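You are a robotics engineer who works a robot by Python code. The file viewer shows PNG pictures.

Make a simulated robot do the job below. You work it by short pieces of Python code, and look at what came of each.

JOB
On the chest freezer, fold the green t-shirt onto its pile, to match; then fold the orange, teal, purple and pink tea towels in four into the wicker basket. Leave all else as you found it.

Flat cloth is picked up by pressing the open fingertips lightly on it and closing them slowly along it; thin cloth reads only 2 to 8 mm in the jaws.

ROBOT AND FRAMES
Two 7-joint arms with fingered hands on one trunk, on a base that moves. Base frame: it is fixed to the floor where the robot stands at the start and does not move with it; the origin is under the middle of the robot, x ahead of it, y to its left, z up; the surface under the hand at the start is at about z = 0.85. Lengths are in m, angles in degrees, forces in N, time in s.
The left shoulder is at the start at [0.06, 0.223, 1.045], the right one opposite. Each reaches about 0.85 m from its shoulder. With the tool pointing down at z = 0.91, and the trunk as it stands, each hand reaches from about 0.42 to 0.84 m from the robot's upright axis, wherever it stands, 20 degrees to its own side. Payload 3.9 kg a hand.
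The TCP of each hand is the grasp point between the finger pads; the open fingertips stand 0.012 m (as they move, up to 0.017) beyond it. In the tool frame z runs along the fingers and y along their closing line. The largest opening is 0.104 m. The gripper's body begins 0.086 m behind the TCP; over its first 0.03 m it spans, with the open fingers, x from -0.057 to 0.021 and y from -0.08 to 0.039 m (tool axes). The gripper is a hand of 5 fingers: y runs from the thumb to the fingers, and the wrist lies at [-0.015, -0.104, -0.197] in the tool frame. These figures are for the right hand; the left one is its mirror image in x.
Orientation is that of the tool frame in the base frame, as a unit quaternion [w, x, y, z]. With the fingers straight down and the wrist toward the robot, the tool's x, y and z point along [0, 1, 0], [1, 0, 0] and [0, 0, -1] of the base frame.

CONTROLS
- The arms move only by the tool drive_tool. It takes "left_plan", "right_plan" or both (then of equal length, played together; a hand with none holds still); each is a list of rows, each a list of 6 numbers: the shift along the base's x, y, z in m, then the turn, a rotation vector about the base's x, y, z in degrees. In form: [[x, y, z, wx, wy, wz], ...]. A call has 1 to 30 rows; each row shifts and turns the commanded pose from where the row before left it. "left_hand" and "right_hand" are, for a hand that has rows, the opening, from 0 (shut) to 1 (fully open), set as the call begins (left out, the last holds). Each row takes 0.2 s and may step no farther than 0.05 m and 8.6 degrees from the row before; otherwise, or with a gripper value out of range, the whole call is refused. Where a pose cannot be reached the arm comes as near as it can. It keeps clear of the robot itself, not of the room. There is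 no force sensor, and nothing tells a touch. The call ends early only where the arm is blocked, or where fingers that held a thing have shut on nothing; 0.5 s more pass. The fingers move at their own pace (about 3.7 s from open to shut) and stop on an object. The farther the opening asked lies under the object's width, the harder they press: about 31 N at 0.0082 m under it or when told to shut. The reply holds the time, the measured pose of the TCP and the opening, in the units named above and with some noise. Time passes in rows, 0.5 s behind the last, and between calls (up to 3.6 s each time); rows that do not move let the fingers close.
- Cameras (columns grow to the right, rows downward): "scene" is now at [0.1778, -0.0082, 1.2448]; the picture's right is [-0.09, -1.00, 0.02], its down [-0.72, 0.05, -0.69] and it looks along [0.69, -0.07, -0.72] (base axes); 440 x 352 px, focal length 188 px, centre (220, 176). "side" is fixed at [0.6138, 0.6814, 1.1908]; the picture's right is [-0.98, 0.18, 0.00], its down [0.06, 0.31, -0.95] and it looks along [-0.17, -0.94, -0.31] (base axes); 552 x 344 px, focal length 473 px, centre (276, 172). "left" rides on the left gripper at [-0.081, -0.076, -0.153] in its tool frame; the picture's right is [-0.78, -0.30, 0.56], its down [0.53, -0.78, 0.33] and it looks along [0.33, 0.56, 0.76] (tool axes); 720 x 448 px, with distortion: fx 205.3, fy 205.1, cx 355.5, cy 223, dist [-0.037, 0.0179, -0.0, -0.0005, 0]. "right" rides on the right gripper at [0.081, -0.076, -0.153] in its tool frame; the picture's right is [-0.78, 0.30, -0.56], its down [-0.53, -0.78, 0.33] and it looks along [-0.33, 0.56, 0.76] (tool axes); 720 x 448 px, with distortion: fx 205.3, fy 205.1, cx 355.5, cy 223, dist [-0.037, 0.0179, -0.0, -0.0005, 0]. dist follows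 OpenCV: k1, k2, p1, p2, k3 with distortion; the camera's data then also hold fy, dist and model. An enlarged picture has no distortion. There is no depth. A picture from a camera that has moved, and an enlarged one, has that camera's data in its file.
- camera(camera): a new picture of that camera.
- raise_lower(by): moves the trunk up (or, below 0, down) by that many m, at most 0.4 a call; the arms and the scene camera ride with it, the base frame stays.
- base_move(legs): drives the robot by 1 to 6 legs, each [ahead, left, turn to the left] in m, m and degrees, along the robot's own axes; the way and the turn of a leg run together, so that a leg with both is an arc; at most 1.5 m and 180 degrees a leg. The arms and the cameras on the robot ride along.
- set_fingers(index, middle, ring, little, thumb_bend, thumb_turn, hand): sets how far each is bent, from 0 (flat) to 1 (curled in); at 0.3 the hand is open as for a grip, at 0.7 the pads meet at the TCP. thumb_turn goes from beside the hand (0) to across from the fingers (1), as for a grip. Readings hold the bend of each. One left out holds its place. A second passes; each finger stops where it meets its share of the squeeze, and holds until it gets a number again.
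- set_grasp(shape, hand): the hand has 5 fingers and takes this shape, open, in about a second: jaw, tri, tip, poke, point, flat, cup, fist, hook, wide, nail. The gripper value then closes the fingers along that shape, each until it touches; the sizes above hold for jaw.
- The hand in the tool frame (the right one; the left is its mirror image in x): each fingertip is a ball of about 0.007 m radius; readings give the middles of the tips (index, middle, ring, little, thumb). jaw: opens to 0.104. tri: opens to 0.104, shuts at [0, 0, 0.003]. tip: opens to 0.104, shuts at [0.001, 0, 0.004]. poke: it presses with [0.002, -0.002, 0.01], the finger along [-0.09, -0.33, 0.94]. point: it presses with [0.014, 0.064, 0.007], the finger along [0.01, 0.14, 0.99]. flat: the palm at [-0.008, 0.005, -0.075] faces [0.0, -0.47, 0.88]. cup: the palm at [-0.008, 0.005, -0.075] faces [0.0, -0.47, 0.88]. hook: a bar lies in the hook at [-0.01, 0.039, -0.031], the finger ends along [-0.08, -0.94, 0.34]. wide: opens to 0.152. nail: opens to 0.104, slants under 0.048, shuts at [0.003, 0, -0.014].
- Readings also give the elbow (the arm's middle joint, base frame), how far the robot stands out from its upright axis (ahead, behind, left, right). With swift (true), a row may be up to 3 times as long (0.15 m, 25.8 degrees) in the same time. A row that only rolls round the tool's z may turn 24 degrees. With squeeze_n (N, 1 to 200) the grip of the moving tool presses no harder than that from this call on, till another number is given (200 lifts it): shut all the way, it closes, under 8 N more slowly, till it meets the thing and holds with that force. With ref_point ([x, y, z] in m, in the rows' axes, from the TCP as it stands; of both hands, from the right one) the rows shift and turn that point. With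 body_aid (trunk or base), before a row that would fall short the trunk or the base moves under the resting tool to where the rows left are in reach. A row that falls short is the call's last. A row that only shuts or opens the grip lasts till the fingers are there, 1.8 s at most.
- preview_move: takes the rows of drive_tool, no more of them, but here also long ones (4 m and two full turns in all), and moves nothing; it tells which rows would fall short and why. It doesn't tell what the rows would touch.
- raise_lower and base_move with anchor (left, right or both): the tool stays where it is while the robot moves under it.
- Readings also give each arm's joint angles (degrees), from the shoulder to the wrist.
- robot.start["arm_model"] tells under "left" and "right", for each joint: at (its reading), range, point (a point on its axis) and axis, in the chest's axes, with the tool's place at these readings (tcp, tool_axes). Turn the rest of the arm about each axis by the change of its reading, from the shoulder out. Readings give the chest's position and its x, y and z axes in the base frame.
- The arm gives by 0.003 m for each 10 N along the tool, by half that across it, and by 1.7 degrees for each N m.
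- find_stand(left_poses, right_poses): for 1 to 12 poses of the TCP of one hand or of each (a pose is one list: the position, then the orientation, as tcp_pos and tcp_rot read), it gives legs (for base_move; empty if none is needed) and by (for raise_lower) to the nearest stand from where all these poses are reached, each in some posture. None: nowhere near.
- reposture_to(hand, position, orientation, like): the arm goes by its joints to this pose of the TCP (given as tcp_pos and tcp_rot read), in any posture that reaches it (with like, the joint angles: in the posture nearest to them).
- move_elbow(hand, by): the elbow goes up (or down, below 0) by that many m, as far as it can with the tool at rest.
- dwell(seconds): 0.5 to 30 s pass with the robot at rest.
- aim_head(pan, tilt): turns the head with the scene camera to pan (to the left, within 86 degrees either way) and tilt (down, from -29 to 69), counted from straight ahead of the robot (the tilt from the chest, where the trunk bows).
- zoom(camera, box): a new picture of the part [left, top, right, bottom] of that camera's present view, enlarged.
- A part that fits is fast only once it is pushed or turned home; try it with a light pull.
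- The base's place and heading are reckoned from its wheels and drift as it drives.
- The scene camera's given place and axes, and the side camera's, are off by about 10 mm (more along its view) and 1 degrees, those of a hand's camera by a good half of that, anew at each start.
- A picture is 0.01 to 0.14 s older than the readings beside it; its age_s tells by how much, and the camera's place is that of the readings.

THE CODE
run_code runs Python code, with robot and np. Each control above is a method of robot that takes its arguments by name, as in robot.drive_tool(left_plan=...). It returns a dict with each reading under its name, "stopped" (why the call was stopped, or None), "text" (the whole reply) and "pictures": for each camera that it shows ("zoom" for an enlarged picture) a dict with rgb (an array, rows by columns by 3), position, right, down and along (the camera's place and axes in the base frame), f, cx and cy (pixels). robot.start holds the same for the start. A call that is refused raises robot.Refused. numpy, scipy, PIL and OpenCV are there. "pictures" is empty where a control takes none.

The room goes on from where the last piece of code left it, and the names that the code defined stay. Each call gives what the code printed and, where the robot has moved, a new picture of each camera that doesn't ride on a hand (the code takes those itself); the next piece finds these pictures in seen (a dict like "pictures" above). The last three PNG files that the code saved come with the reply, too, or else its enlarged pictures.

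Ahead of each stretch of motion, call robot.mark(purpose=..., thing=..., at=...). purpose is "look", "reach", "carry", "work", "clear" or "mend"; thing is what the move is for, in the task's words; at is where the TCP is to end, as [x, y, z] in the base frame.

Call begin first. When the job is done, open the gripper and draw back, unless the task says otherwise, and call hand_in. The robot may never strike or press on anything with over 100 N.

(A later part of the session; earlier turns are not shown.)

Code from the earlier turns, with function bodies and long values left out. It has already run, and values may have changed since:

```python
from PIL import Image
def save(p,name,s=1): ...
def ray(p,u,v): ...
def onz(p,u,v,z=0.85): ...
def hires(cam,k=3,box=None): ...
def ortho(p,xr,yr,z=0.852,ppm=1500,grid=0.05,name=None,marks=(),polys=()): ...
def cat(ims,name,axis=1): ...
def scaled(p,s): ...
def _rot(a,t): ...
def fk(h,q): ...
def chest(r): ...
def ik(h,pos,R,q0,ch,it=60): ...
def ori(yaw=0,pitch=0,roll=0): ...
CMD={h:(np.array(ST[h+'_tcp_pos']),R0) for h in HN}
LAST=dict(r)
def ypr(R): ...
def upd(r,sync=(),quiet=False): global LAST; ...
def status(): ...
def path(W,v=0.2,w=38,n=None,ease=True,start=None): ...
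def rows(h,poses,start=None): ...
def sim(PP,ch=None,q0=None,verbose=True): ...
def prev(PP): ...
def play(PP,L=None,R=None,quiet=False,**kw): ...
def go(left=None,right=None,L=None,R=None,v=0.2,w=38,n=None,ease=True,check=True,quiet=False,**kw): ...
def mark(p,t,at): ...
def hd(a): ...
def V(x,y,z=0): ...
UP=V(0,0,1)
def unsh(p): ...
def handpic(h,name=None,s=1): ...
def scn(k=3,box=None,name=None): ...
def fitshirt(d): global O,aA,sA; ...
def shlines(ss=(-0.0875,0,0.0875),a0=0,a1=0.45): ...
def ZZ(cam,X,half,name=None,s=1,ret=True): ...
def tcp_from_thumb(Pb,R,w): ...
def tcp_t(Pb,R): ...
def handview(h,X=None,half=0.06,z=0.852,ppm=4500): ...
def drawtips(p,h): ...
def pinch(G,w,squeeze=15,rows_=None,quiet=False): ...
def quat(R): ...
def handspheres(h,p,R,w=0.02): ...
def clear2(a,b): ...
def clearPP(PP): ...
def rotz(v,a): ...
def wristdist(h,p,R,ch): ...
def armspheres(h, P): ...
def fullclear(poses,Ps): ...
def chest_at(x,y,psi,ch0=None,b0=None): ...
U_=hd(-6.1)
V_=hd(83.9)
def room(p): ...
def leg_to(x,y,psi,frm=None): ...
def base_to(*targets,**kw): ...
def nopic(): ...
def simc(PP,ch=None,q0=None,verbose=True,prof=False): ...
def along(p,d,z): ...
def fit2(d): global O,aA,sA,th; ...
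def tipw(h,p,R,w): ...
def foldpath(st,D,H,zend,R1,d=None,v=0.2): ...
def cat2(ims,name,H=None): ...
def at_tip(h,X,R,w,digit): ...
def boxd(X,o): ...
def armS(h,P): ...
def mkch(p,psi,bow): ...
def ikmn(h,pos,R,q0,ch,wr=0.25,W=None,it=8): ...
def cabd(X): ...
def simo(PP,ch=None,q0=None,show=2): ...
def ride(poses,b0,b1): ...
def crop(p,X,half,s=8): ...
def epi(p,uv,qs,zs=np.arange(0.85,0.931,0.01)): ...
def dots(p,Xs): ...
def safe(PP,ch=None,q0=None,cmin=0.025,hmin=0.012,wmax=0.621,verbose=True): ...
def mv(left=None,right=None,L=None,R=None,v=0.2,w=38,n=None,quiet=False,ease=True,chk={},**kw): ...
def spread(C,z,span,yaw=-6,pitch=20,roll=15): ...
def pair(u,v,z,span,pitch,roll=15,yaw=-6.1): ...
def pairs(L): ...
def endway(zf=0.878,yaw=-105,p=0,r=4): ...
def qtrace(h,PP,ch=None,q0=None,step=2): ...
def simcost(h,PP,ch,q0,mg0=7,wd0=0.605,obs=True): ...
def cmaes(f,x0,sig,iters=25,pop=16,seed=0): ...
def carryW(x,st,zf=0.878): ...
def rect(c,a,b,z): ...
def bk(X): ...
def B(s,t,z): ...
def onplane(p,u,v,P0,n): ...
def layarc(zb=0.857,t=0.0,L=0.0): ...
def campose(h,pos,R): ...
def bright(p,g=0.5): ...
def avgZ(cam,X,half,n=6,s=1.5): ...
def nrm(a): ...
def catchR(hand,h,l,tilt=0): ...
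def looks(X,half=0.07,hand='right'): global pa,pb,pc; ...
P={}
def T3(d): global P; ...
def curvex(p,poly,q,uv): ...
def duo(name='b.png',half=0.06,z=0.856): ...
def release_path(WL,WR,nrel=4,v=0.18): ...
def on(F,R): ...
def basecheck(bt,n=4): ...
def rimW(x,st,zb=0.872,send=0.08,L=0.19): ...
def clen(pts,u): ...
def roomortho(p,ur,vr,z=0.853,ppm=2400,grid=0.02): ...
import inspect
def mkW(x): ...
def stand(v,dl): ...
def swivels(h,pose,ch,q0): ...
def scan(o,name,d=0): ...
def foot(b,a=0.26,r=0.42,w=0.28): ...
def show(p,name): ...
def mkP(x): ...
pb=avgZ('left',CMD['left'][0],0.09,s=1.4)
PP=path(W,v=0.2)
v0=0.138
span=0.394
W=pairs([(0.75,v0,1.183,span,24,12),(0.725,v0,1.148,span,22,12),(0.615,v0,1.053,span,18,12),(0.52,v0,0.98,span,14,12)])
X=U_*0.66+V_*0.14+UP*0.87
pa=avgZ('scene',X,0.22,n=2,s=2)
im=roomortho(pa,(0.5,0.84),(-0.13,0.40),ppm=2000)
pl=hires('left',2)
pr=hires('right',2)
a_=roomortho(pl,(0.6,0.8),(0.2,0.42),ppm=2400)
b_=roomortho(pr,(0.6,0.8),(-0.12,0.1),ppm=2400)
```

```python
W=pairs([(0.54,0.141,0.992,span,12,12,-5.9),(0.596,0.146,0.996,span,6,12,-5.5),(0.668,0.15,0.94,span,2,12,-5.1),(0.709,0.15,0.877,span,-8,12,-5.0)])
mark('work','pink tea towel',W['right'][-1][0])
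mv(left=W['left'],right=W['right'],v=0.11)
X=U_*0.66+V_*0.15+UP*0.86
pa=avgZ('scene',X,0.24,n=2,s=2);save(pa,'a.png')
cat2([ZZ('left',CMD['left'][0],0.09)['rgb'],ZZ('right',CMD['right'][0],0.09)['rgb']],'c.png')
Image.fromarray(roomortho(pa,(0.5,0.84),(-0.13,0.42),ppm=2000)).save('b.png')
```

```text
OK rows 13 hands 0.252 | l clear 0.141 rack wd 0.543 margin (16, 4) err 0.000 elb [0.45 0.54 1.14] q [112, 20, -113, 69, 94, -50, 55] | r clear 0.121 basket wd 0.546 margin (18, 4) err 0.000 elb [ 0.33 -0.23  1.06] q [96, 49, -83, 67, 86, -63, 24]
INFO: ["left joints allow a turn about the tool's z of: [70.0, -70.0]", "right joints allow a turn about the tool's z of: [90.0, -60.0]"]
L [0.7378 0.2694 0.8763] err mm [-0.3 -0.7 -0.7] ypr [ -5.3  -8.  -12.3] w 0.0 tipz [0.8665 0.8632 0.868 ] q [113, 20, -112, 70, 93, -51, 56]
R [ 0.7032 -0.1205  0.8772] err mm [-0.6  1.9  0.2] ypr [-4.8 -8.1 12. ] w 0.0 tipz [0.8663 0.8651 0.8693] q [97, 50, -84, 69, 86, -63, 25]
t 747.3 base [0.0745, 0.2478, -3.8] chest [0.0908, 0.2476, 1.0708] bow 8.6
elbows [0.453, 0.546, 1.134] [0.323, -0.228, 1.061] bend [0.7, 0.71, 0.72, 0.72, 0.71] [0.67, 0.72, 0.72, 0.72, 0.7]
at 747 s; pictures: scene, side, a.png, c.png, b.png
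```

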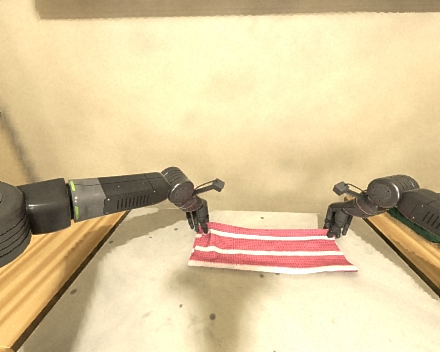

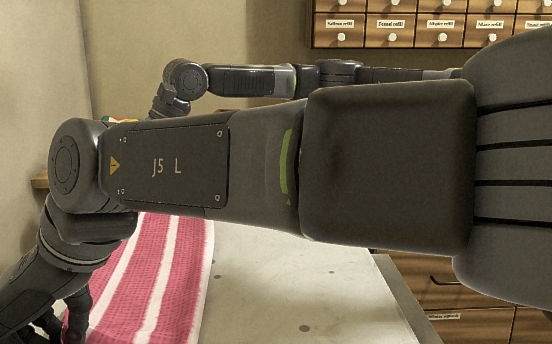

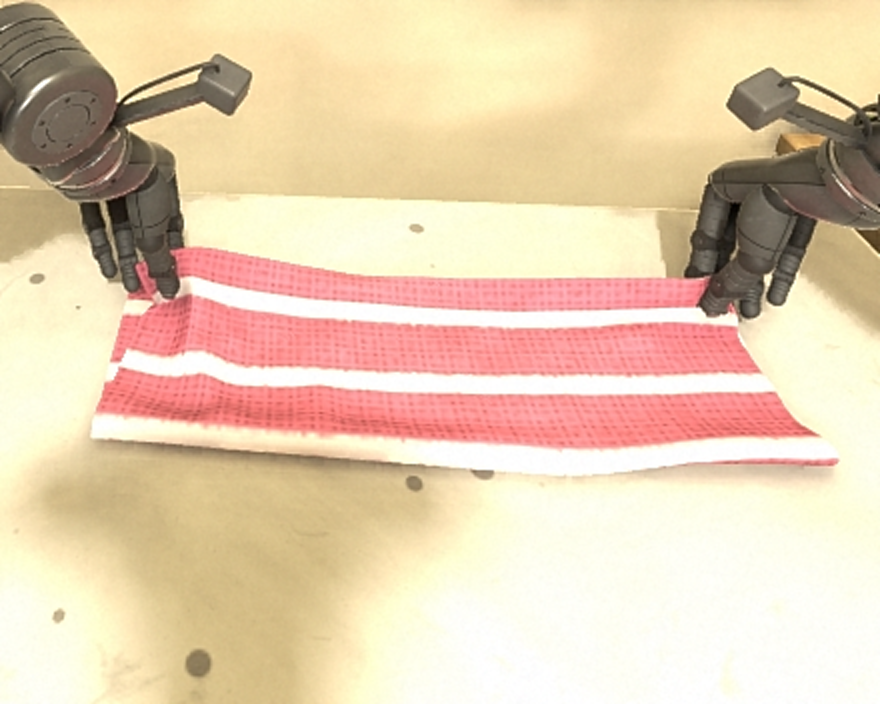

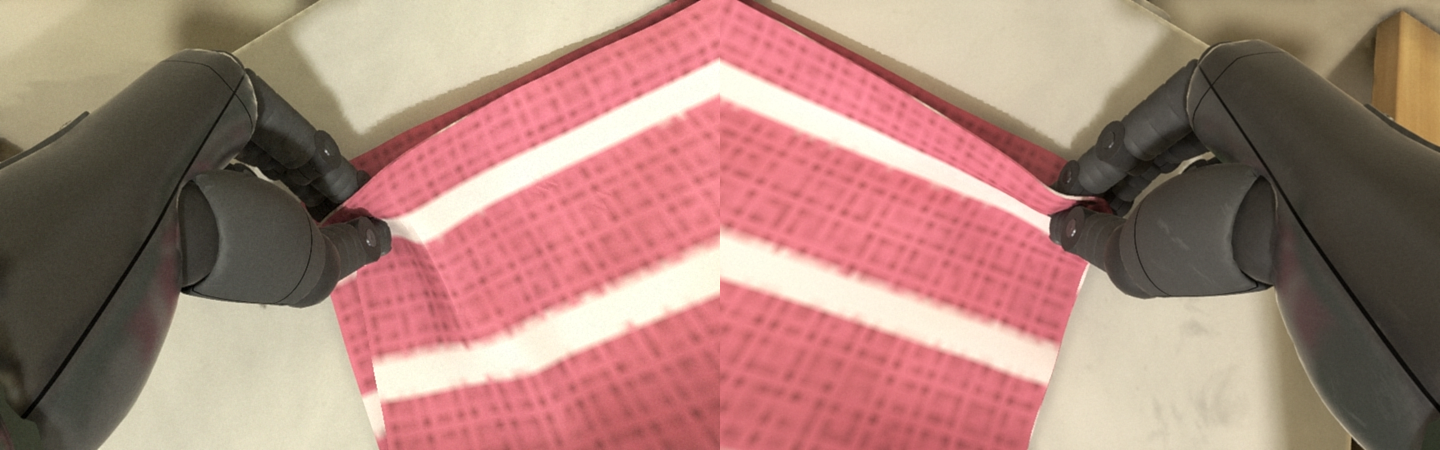

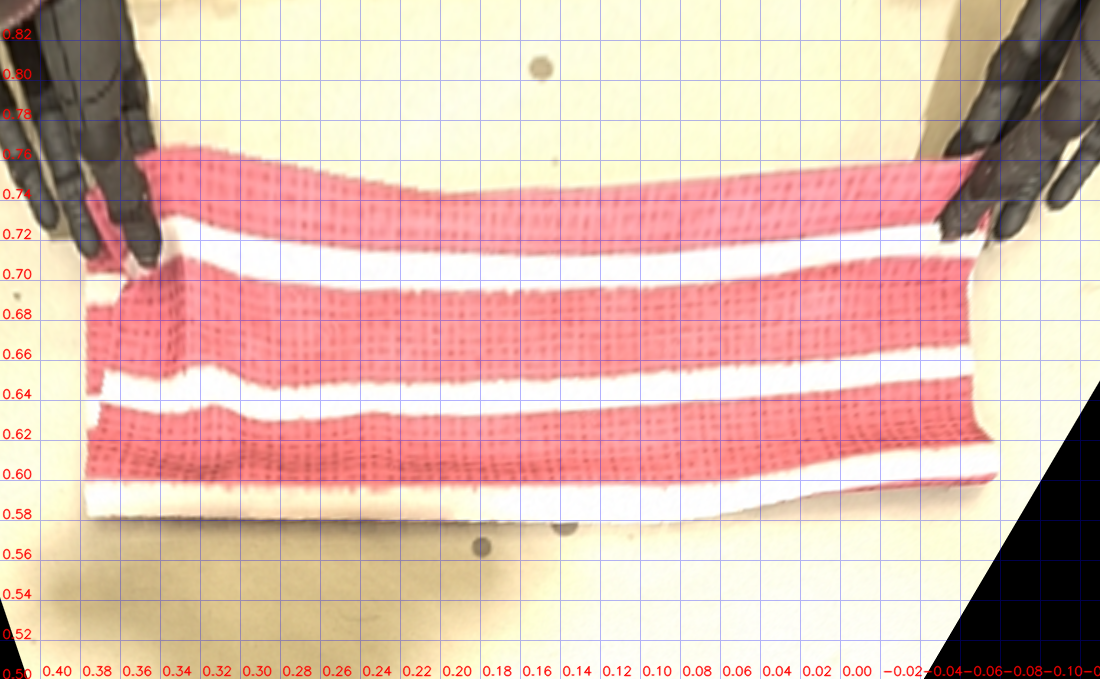

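```python
pL,RL=CMD['left'];pR,RR=CMD['right']
Gc=U_*0.664+V_*0.152
WL=[(pL+U_*0.016+UP*0.016,RL),(pL+U_*0.016+UP*0.06,ori(-5,-3,-10)),(V(0.66,0.34,0.99),ori(-2,6,-5)),(V(0.56,0.39,1.03),ori(0,14,0))]
WR=[(pR+U_*0.016+UP*0.016,RR),(pR+U_*0.016+UP*0.06,ori(5,-6,10)),(Gc+V(0.01,-0.08,0.955),ori(48,-2,5)),(Gc+UP*0.93,ori(85,0.2,0))]
PP=release_path(WL,WR);assert safe(PP)
mark('clear','pink tea towel',WR[-1][0])
play(PP,L=0.42,R=0.5);print(LAST['left_elbow'])
X=U_*0.66+V_*0.15+UP*0.86
pa=avgZ('scene',X,0.24,n=2,s=2);save(pa,'a.png');pc=ZZ('side',X,0.15,'c.png',s=1.6)
Image.fromarray(roomortho(pa,(0.5,0.84),(-0.13,0.42),ppm=2000)).save('b.png')
```

```text
OK rows 18 hands 0.238 | l clear 0.098 rack wd 0.556 margin (14, 4) err 0.000 elb [0.31 0.69 1.24] q [149, 48, -119, 130, 70, -71, 88] | r clear 0.121 basket wd 0.574 margin (31, 6) err 0.000 elb [ 0.41 -0.13  1.06] q [97, 27, -72, 57, 111, -84, -59]
INFO: ["left joints allow a turn about the tool's z of: [230.0, -120.0]", "right joints allow a turn about the tool's z of: [200.0, -30.0]"]
L [0.5602 0.3896 1.0293] err mm [ 0.2 -0.4 -0.7] ypr [ 0.1 14.  -0.4] w 0.0438 tipz [1.0256 1.0252 1.0125] q [150, 48, -119, 130, 70, -71, 89]
R [0.6766 0.082  0.93  ] err mm [0.2 1.4 0. ] ypr [85.   0.1 -0.2] w 0.0513 tipz [0.9183 0.919  0.9197] q [97, 28, -72, 58, 111, -84, -58]
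t 753.2 base [0.0745, 0.2478, -3.8] chest [0.0903, 0.2491, 1.0708] bow 8.6
[0.311, 0.689, 1.241]
at 753 s; pictures: scene, side, a.png, c.png, b.png
```

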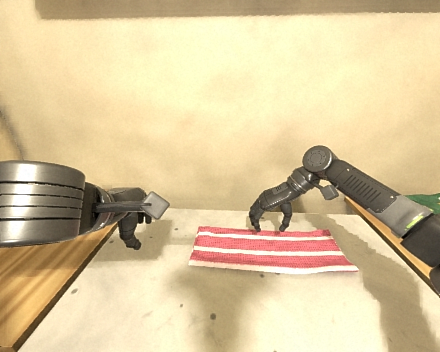

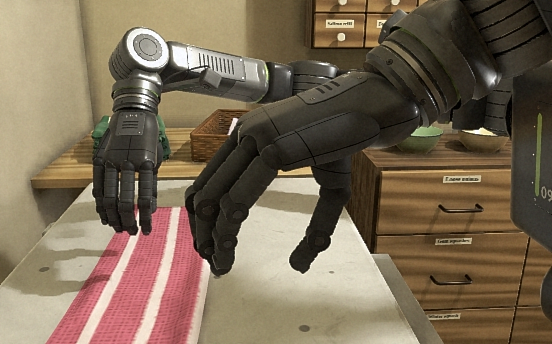

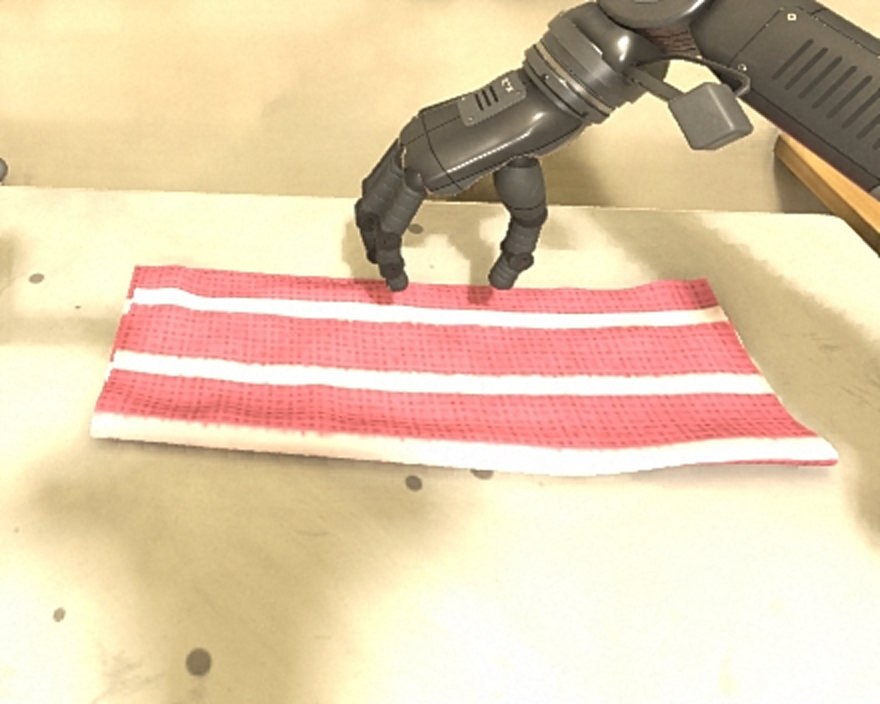

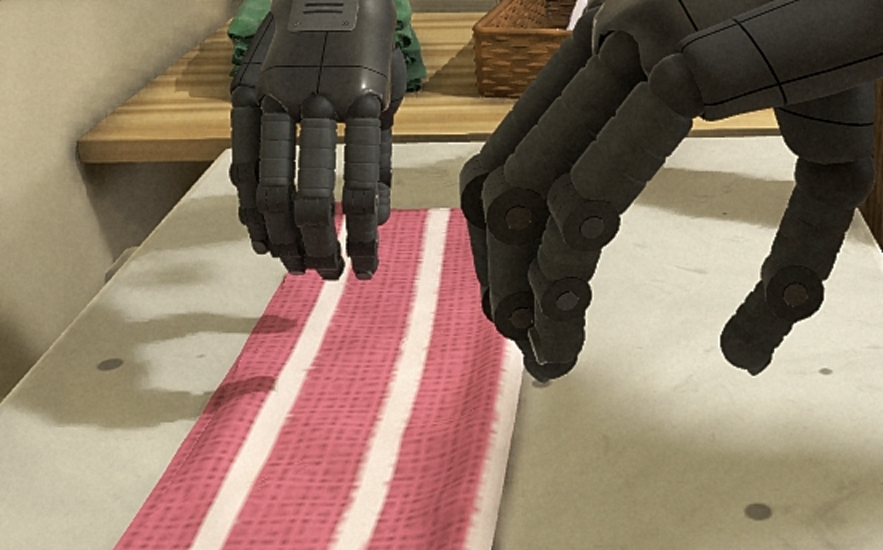

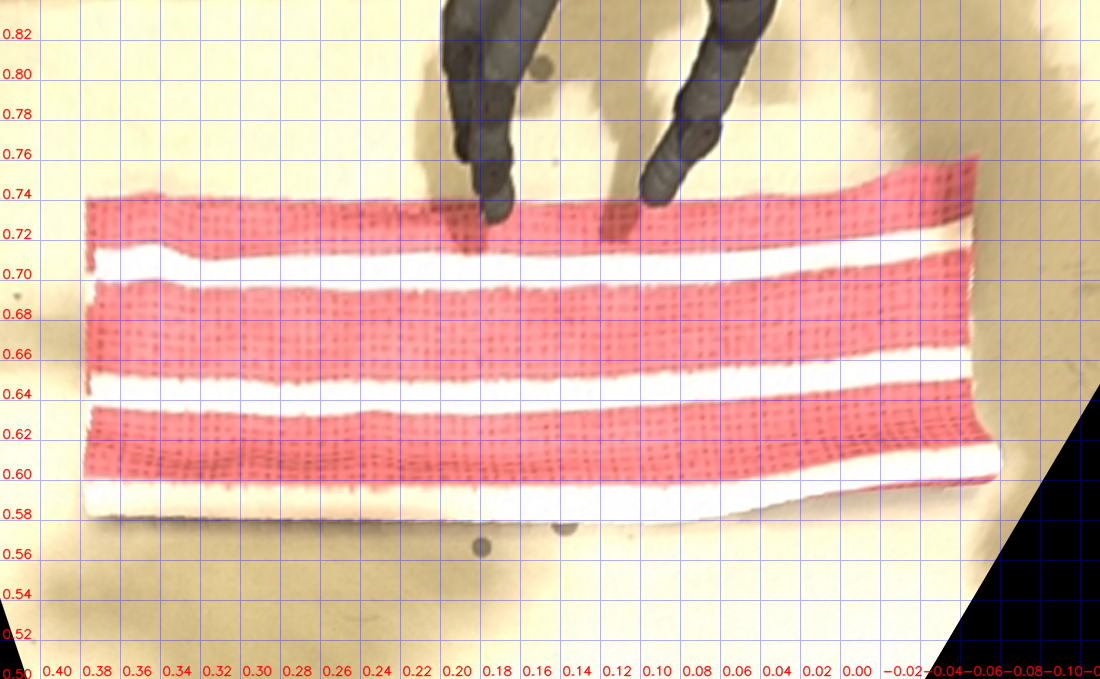

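```python
G=U_*0.659+V_*0.1535+UP*0.8595;Rg=ori(84.5,0.2,0)
mark('reach','pink tea towel',G)
mv(right=[(G+UP*0.02,Rg),(G,Rg)],v=0.08)
mark('work','pink tea towel',G)
play({'right':[(G,Rg)]*6},R=0.17)
X=G+UP*0.01
save(avgZ('scene',X,0.1,n=3,s=2),'a.png');save(avgZ('right',X,0.1,n=3,s=1.4),'b.png');save(avgZ('side',X,0.1,n=3,s=1.6),'c.png')
```

```text
OK rows 6 hands 0.268 | r clear 0.106 top wd 0.572 margin (31, 6) err 0.000 elb [ 0.4  -0.14  1.03] q [90, 29, -74, 60, 109, -77, -61]
INFO: ["right joints allow a turn about the tool's z of: [210.0, -40.0]"]
L [0.5595 0.3897 1.0297] err mm [-0.5 -0.3 -0.3] ypr [ 0.1 14.1 -0.4] w 0.0438 tipz [1.026  1.0256 1.0129] q [150, 48, -119, 130, 70, -71, 89]
R [0.6716 0.0845 0.8628] err mm [0.  1.9 3.3] ypr [84.4  0.1 -0.3] w 0.0516 tipz [0.8511 0.8518 0.8525] q [90, 29, -72, 61, 108, -78, -60]
t 754.8 base [0.0745, 0.2478, -3.8] chest [0.0894, 0.2492, 1.071] bow 8.5
elbows [0.311, 0.689, 1.241] [0.396, -0.137, 1.026] bend [0.53, 0.53, 0.53, 0.53, 0.52] [0.5, 0.5, 0.5, 0.5, 0.5]
INFO: ["right joints allow a turn about the tool's z of: [210.0, -40.0]"]
L [0.5601 0.3898 1.0293] err mm [ 0.1 -0.2 -0.7] ypr [ 0.1 14.  -0.4] w 0.0438 tipz [1.0256 1.0252 1.0125] q [150, 48, -119, 130, 70, -71, 89]
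R [0.6719 0.0849 0.8622] err mm [0.3 2.3 2.7] ypr [84.4  0.2 -0.2] w 0.0119 tipz [0.8514 0.8518 0.8537] q [90, 29, -72, 61, 108, -78, -60]
t 757.0 base [0.0745, 0.2478, -3.8] chest [0.0898, 0.2493, 1.0708] bow 8.6
at 757 s; pictures: scene, side, a.png, b.png, c.png
```

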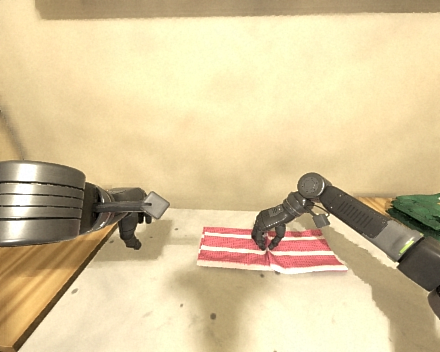

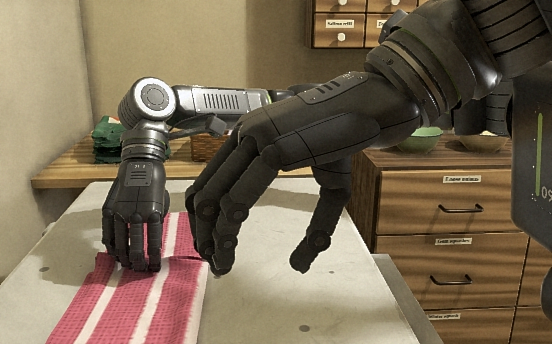

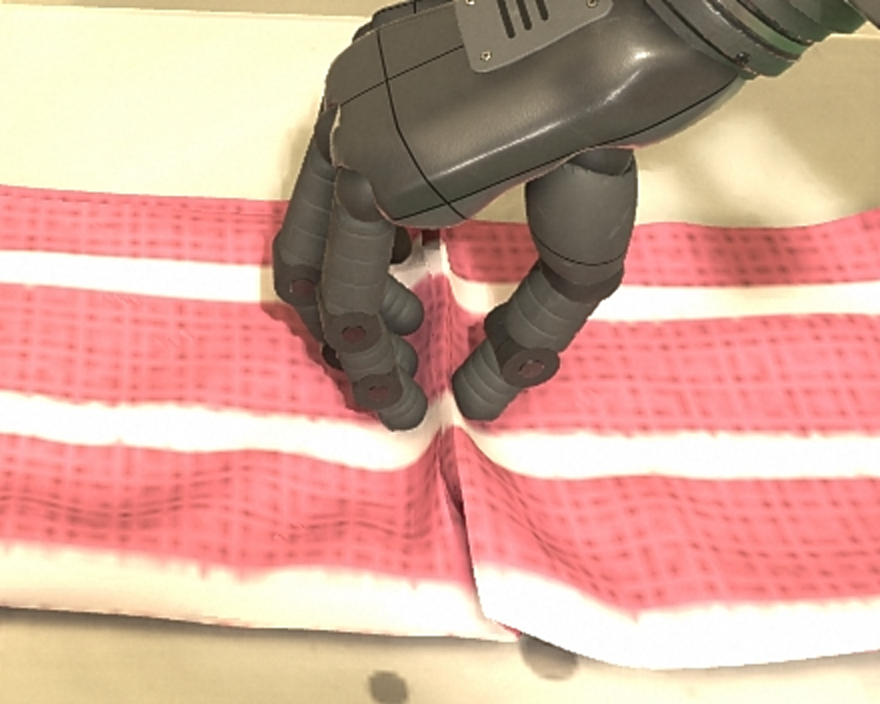

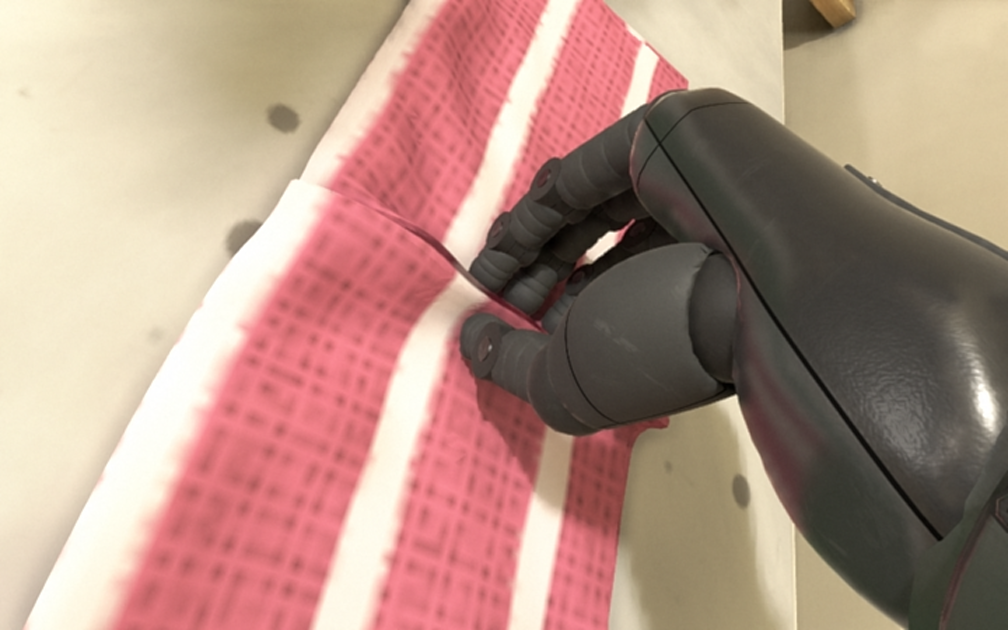

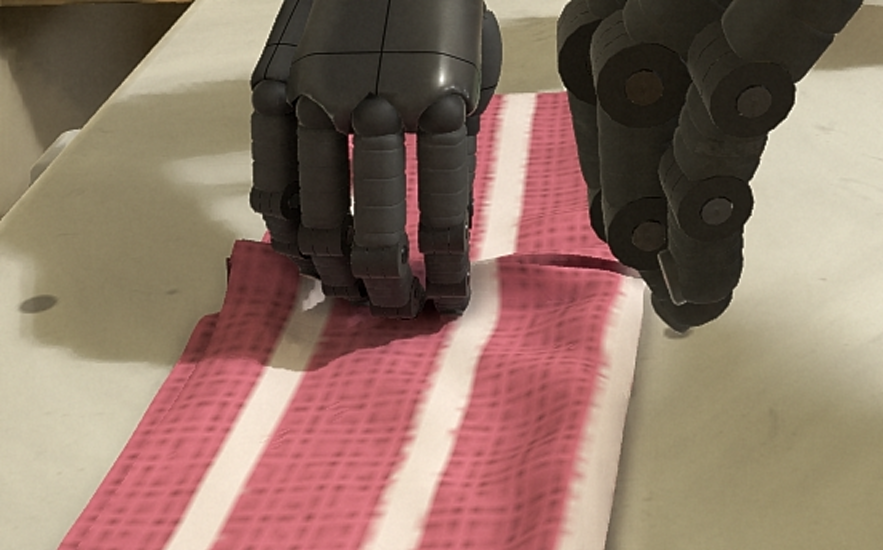

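```python
mark('work','pink tea towel',CMD['right'][0]+V(0,0,0.07))
pinch({'right':V(0,0,0.002)},0.012,squeeze=18,rows_=2)
p=CMD['right'][0].copy()
mv(right=[(p+V(0,0,0.07),Rg)],v=0.1)
X=p+UP*0.03
save(avgZ('scene',X,0.13,n=2,s=2),'a.png');save(avgZ('right',X,0.13,n=2,s=1.4),'b.png');save(avgZ('side',X,0.13,n=2,s=1.6),'c.png')
```

```text
INFO: ["right joints allow a turn about the tool's z of: [210.0, -40.0]"]
L [0.5601 0.3897 1.0294] err mm [ 0.1 -0.3 -0.6] ypr [ 0.1 14.  -0.4] w 0.0438 tipz [1.0257 1.0253 1.0126] q [150, 48, -119, 130, 70, -71, 89]
R [0.6718 0.0839 0.8626] err mm [0.2 1.3 1.1] ypr [84.4  0.  -0.2] w 0.0055 tipz [0.8529 0.8534 0.8535] q [90, 29, -72, 61, 108, -78, -60]
t 758.3 base [0.0745, 0.2478, -3.8] chest [0.09, 0.2492, 1.0708] bow 8.6
OK rows 5 hands 0.264 | r clear 0.109 top wd 0.569 margin (31, 6) err 0.000 elb [ 0.4  -0.13  1.06] q [96, 28, -71, 59, 110, -84, -57]
INFO: ["right joints allow a turn about the tool's z of: [200.0, -40.0]"]
L [0.5603 0.3896 1.0292] err mm [ 0.3 -0.4 -0.8] ypr [ 0.1 14.  -0.4] w 0.0438 tipz [1.0255 1.0251 1.0124] q [149, 48, -119, 130, 70, -71, 89]
R [0.6715 0.0846 0.9316] err mm [-0.1  2.   0.1] ypr [84.4  0.  -0.1] w 0.0029 tipz [0.9205 0.9213 0.9225] q [96, 28, -72, 60, 110, -83, -56]
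t 759.9 base [0.0745, 0.2478, -3.8] chest [0.0901, 0.2491, 1.0713] bow 8.6
elbows [0.311, 0.689, 1.241] [0.401, -0.134, 1.062] bend [0.53, 0.53, 0.53, 0.53, 0.52] [0.69, 0.7, 0.71, 0.71, 0.68]
at 760 s; pictures: scene, side, a.png, b.png, c.png
```

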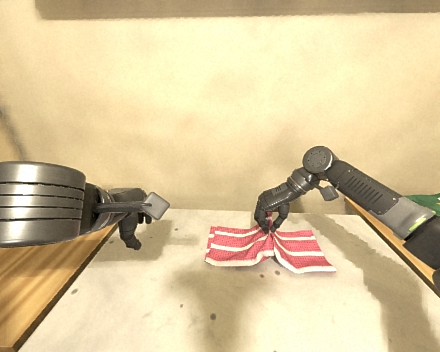

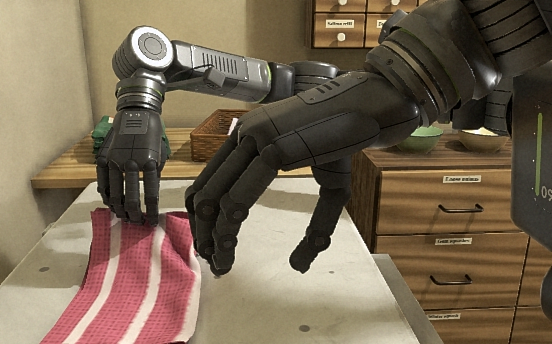

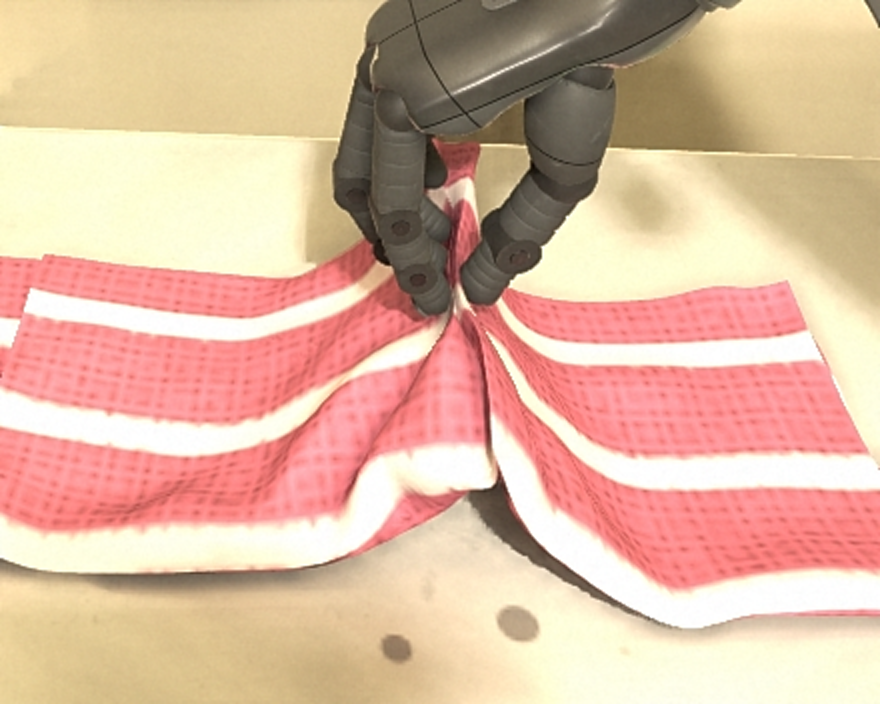

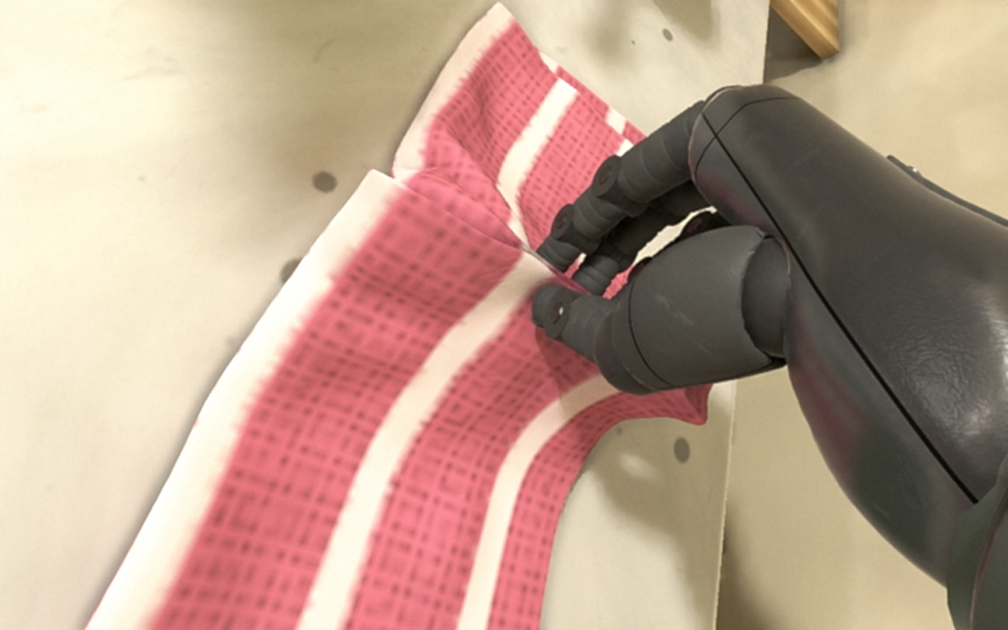

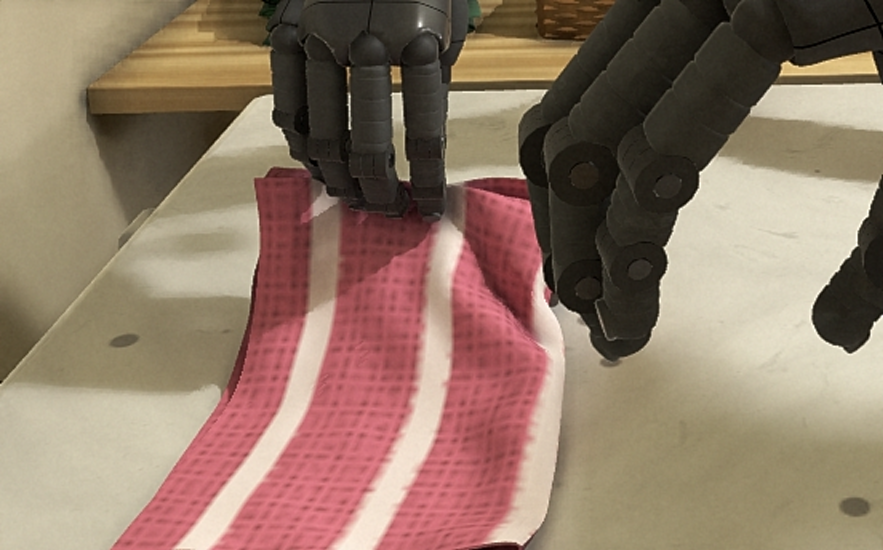

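```python
p=CMD['right'][0].copy()
Wl=[(V(p[0],p[1]-0.002,1.02),ori(84,1,1)),(V(0.67,0.068,1.095),ori(79,2,2)),(V(0.668,0.028,1.135),ori(72,3,3))]
mark('carry','pink tea towel',Wl[-1][0])
mv(right=Wl,v=0.15)
X=CMD['right'][0]-UP*0.1
looks(X,0.15,'right')
```

```text
OK rows 9 hands 0.257 | r clear 0.148 top wd 0.613 margin (14, 6) err 0.000 elb [ 0.39 -0.11  1.17] q [118, 23, -69, 35, 114, -100, -49]
INFO: ["right joints allow a turn about the tool's z of: [160.0, -10.0]"]
L [0.5604 0.3897 1.0291] err mm [ 0.4 -0.3 -0.9] ypr [ 0.1 14.  -0.4] w 0.0438 tipz [1.0254 1.025  1.0123] q [150, 48, -119, 130, 70, -71, 89]
R [0.6683 0.0296 1.1356] err mm [0.3 1.6 0.6] ypr [72.   2.8  3.1] w 0.0029 tipz [1.1259 1.1251 1.1262] q [118, 23, -67, 36, 112, -101, -48]
t 762.9 base [0.0745, 0.2478, -3.8] chest [0.0904, 0.2492, 1.0708] bow 8.6
elbows [0.311, 0.689, 1.241] [0.395, -0.105, 1.173] bend [0.53, 0.53, 0.53, 0.53, 0.52] [0.69, 0.7, 0.71, 0.71, 0.68]
at 764 s; pictures: scene, side, a.png, b.png, c.png
```

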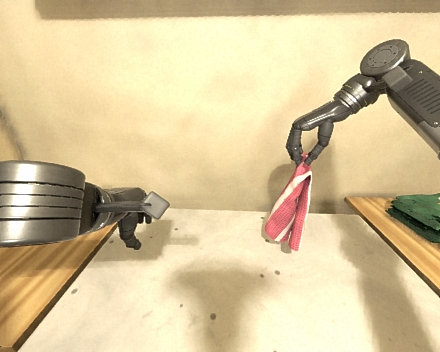

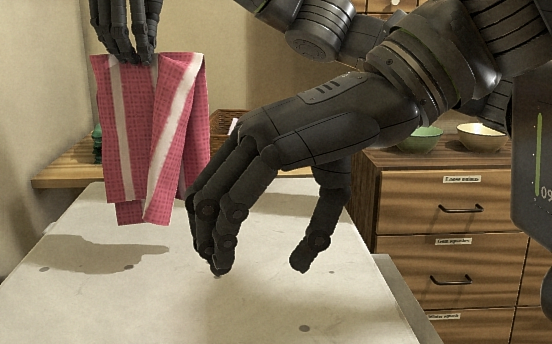

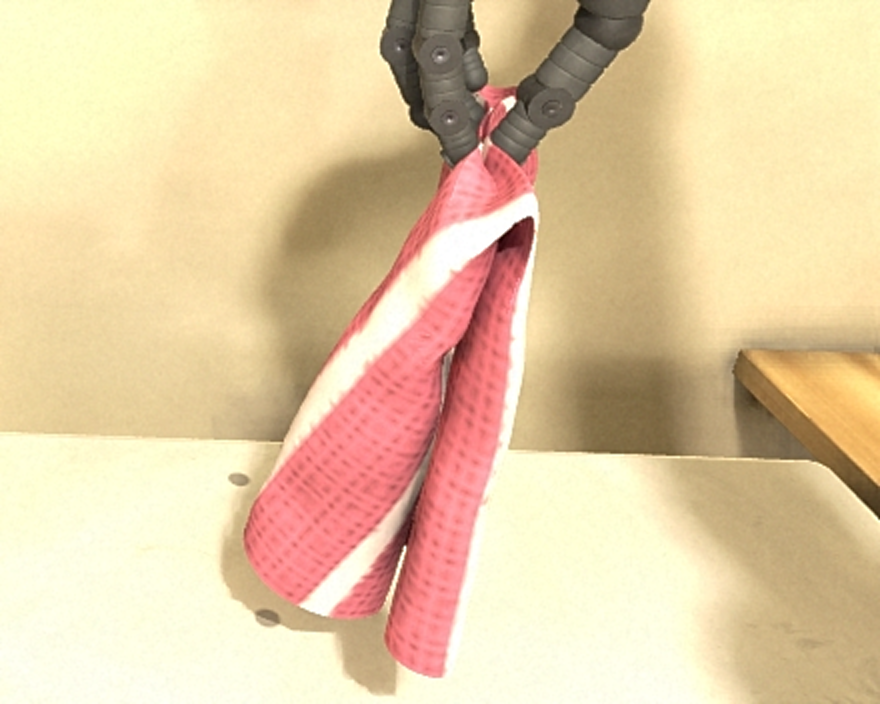

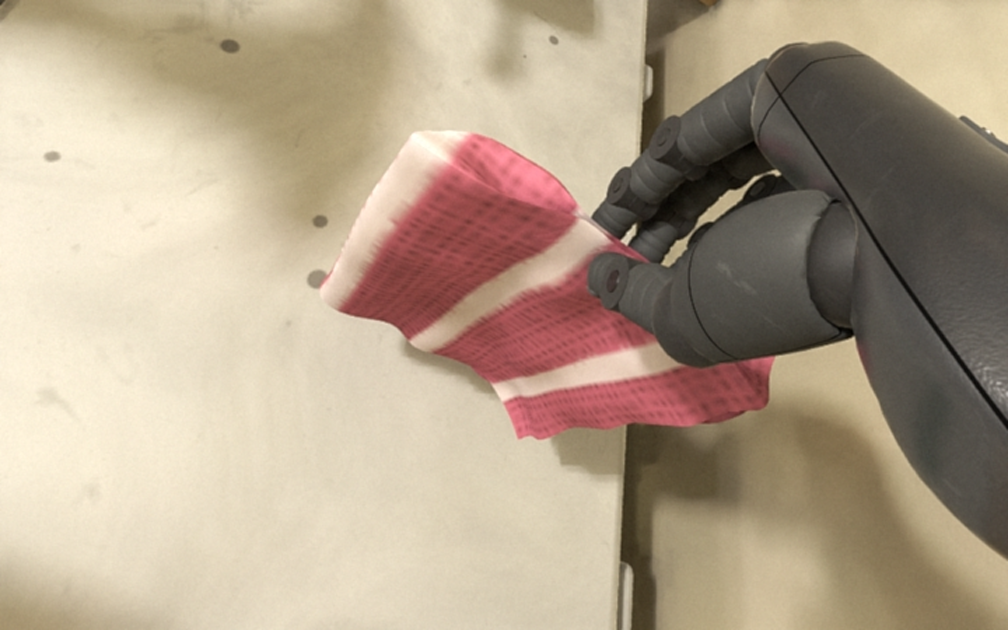

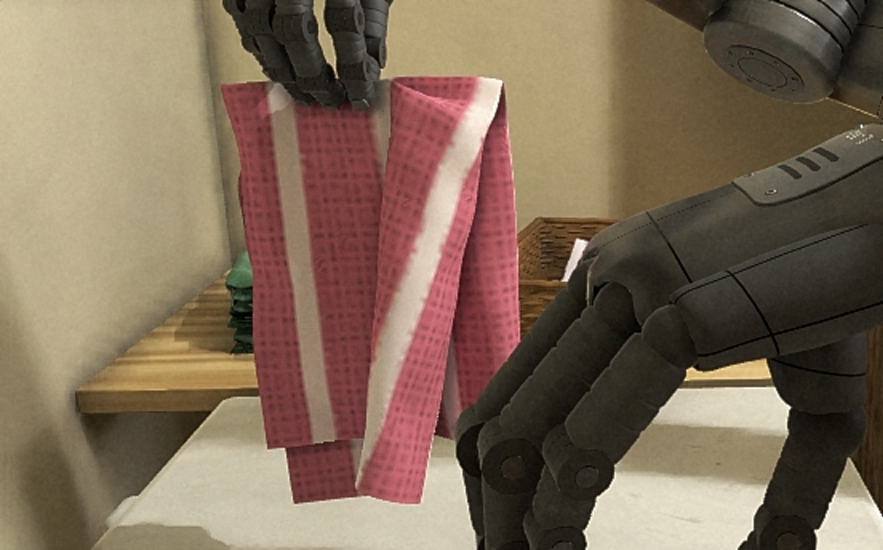

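```python
looks(X,0.15,'right')
```

```text
at 766 s; pictures: a.png, b.png, c.png
```

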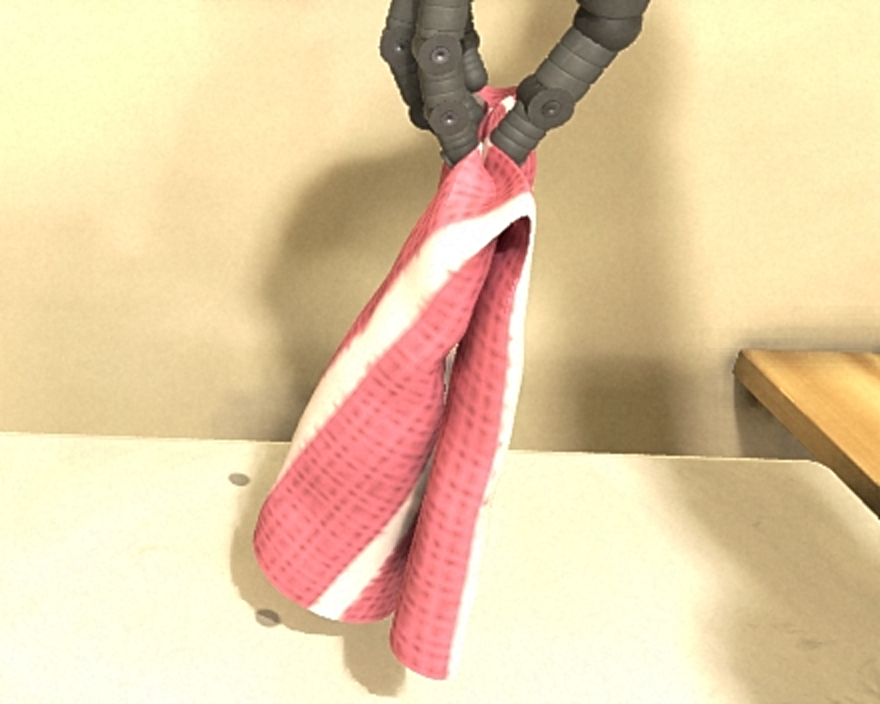

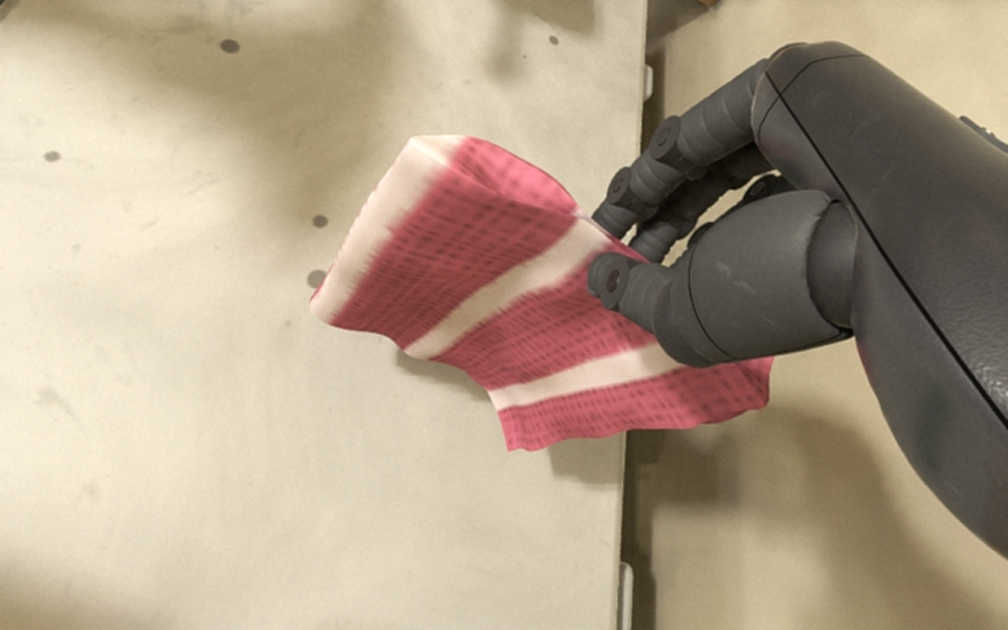

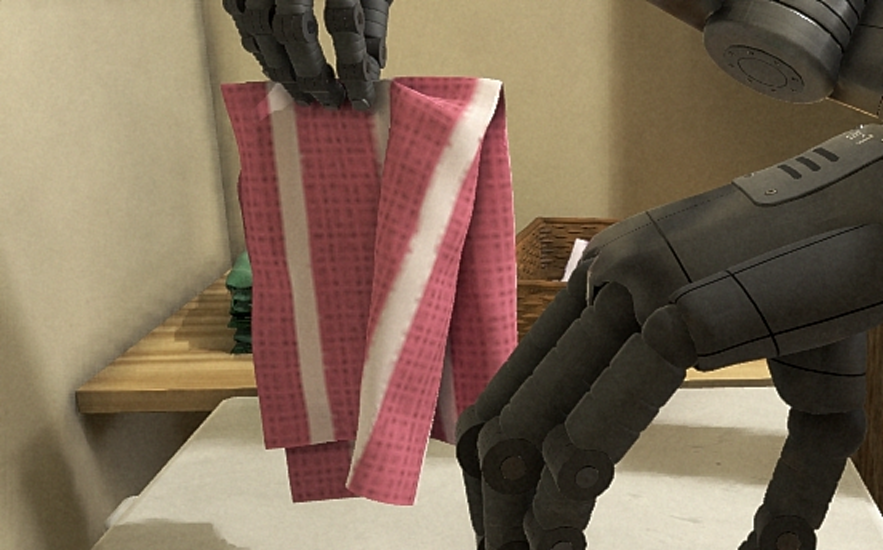

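```python
T3({'thumb-flap crease corner':[(pa,446,679),(pb,322,320)],'top crease':[(pa,528,195),(pb,413,138),(pc,498,80)],'curl bottom':[(pa,257,560),(pc,385,500)],'inner stripe2':[(pa,322,614),(pc,418,505)]})
p0=CMD['right'][0];ya=hd(72);xa=hd(162)
def rel(x): return np.round([(x-p0)@ya,(x-p0)@xa,x[2]-p0[2]],3)
for k,x in P.items(): print(k,rel(x))
for nm,uv in [('thumb-flap far corner',(507,451)),('s1',(495,398)),('s2',(415,355))]: print(nm,rel(onz(pb,*uv,P['thumb-flap crease corner'][2])))
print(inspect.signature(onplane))
for nm,uv in [('outer far corner',(265,447)),('inner far corner',(292,502)),('curl white',(346,487)),('curl right',(417,505)),('top far',(222,85))]:
    d=ray(pc,*uv);o=np.array(pc['position'])
    for off in (0.0,0.02,0.04):
        t=((p0+ya*off-o)@ya)/(d@ya);print(nm,rel(o+t*d),end=' ')
    print()
```

```text
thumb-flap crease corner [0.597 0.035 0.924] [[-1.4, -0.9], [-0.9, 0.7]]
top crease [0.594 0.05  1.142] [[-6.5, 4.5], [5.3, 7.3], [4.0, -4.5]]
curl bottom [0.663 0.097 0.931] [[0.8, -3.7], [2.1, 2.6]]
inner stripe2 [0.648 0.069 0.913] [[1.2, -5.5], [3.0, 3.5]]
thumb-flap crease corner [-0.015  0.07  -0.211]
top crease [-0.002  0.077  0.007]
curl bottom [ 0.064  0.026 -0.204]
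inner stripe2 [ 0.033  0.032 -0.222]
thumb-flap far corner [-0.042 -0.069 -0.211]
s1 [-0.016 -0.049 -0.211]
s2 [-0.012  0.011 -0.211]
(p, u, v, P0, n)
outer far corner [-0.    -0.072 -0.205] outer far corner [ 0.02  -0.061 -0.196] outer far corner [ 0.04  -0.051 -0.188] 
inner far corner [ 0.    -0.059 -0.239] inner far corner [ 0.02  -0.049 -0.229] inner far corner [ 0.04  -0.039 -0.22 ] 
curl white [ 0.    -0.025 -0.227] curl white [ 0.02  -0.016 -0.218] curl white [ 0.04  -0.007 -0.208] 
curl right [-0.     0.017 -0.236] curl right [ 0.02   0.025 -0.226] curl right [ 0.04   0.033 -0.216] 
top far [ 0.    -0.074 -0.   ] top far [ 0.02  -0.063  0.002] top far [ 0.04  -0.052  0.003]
at 766 s; pictures: none, as the robot has not moved
```

```python
b0=LAST['robot x, y, heading'];q0=np.array(LAST['right_joint angles'],float)
def lay(pm=28,t=-0.003):
    W1=[(B(-0.19,t,1.158),ori(5,5,2)),(B(-0.11,t,1.163),ori(-48,0.45*pm,1)),(B(-0.005,t,1.158),ori(-90,0.8*pm,0)),(B(0.085,t,1.15),ori(-104,pm,0)),(B(0.112,t,1.135),ori(-104,pm,0))]
    W2=[(B(0.112,t,1.103),ori(-104,pm,0)),(B(0.086,t,1.087),ori(-104,pm-1,0)),(B(0.052,t,1.064),ori(-104,pm-3,0))]
    W3=[(B(0.012,t,1.03),ori(-104,pm-7,0)),(B(-0.036,t,0.985),ori(-104,15,0)),(B(-0.07,t,0.94),ori(-104,10,0)),(B(-0.086,t,0.905),ori(-104,6,0))]
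    return W1,W2,W3
for bt in [(0.034,0.135,-22.5),(0.029,0.09,-22.5),(0.026,0.07,-22.5)]:
    ch=chest_at(*bt);st=ride(CMD,b0,bt);sv=dict(CMD);CMD.update(st);print(bt,bk(st['right'][0]))
    for pm in (22,30):
        W1,W2,W3=lay(pm);PP=path({'right':W1+W2+W3},v=0.12);safe(PP,ch=ch)
    CMD.update(sv)
```

```text
(0.034, 0.135, -22.5) [-0.284 -0.009  1.135]
NOT OK rows 39 hands 0.311 | r clear 0.114 basket wd 0.635 margin (1, 4) err 0.055 elb [ 0.19 -0.35  1.09] q [104, 35, -95, 65, 54, -105, 107]
OK rows 39 hands 0.311 | r clear 0.112 basket wd 0.619 margin (7, 6) err 0.000 elb [ 0.19 -0.35  1.09] q [103, 35, -93, 65, 53, -105, 106]
(0.029, 0.09, -22.5) [-0.24  -0.002  1.135]
OK rows 39 hands 0.275 | r clear 0.101 cab wd 0.612 margin (3, 6) err 0.000 elb [ 0.2  -0.39  1.09] q [104, 32, -96, 70, 57, -109, 113]
OK rows 39 hands 0.275 | r clear 0.097 cab wd 0.607 margin (2, 6) err 0.000 elb [ 0.2  -0.39  1.09] q [103, 33, -94, 70, 55, -109, 112]
(0.026, 0.07, -22.5) [-0.22   0.     1.135]
OK rows 39 hands 0.257 | r clear 0.085 cab wd 0.606 margin (2, 6) err 0.000 elb [ 0.2  -0.41  1.1 ] q [105, 31, -96, 72, 58, -110, 115]
OK rows 39 hands 0.257 | r clear 0.082 cab wd 0.606 margin (1, 6) err 0.000 elb [ 0.2  -0.41  1.09] q [104, 31, -94, 72, 56, -111, 115]
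at 766 s; pictures: none, as the robot has not moved
```

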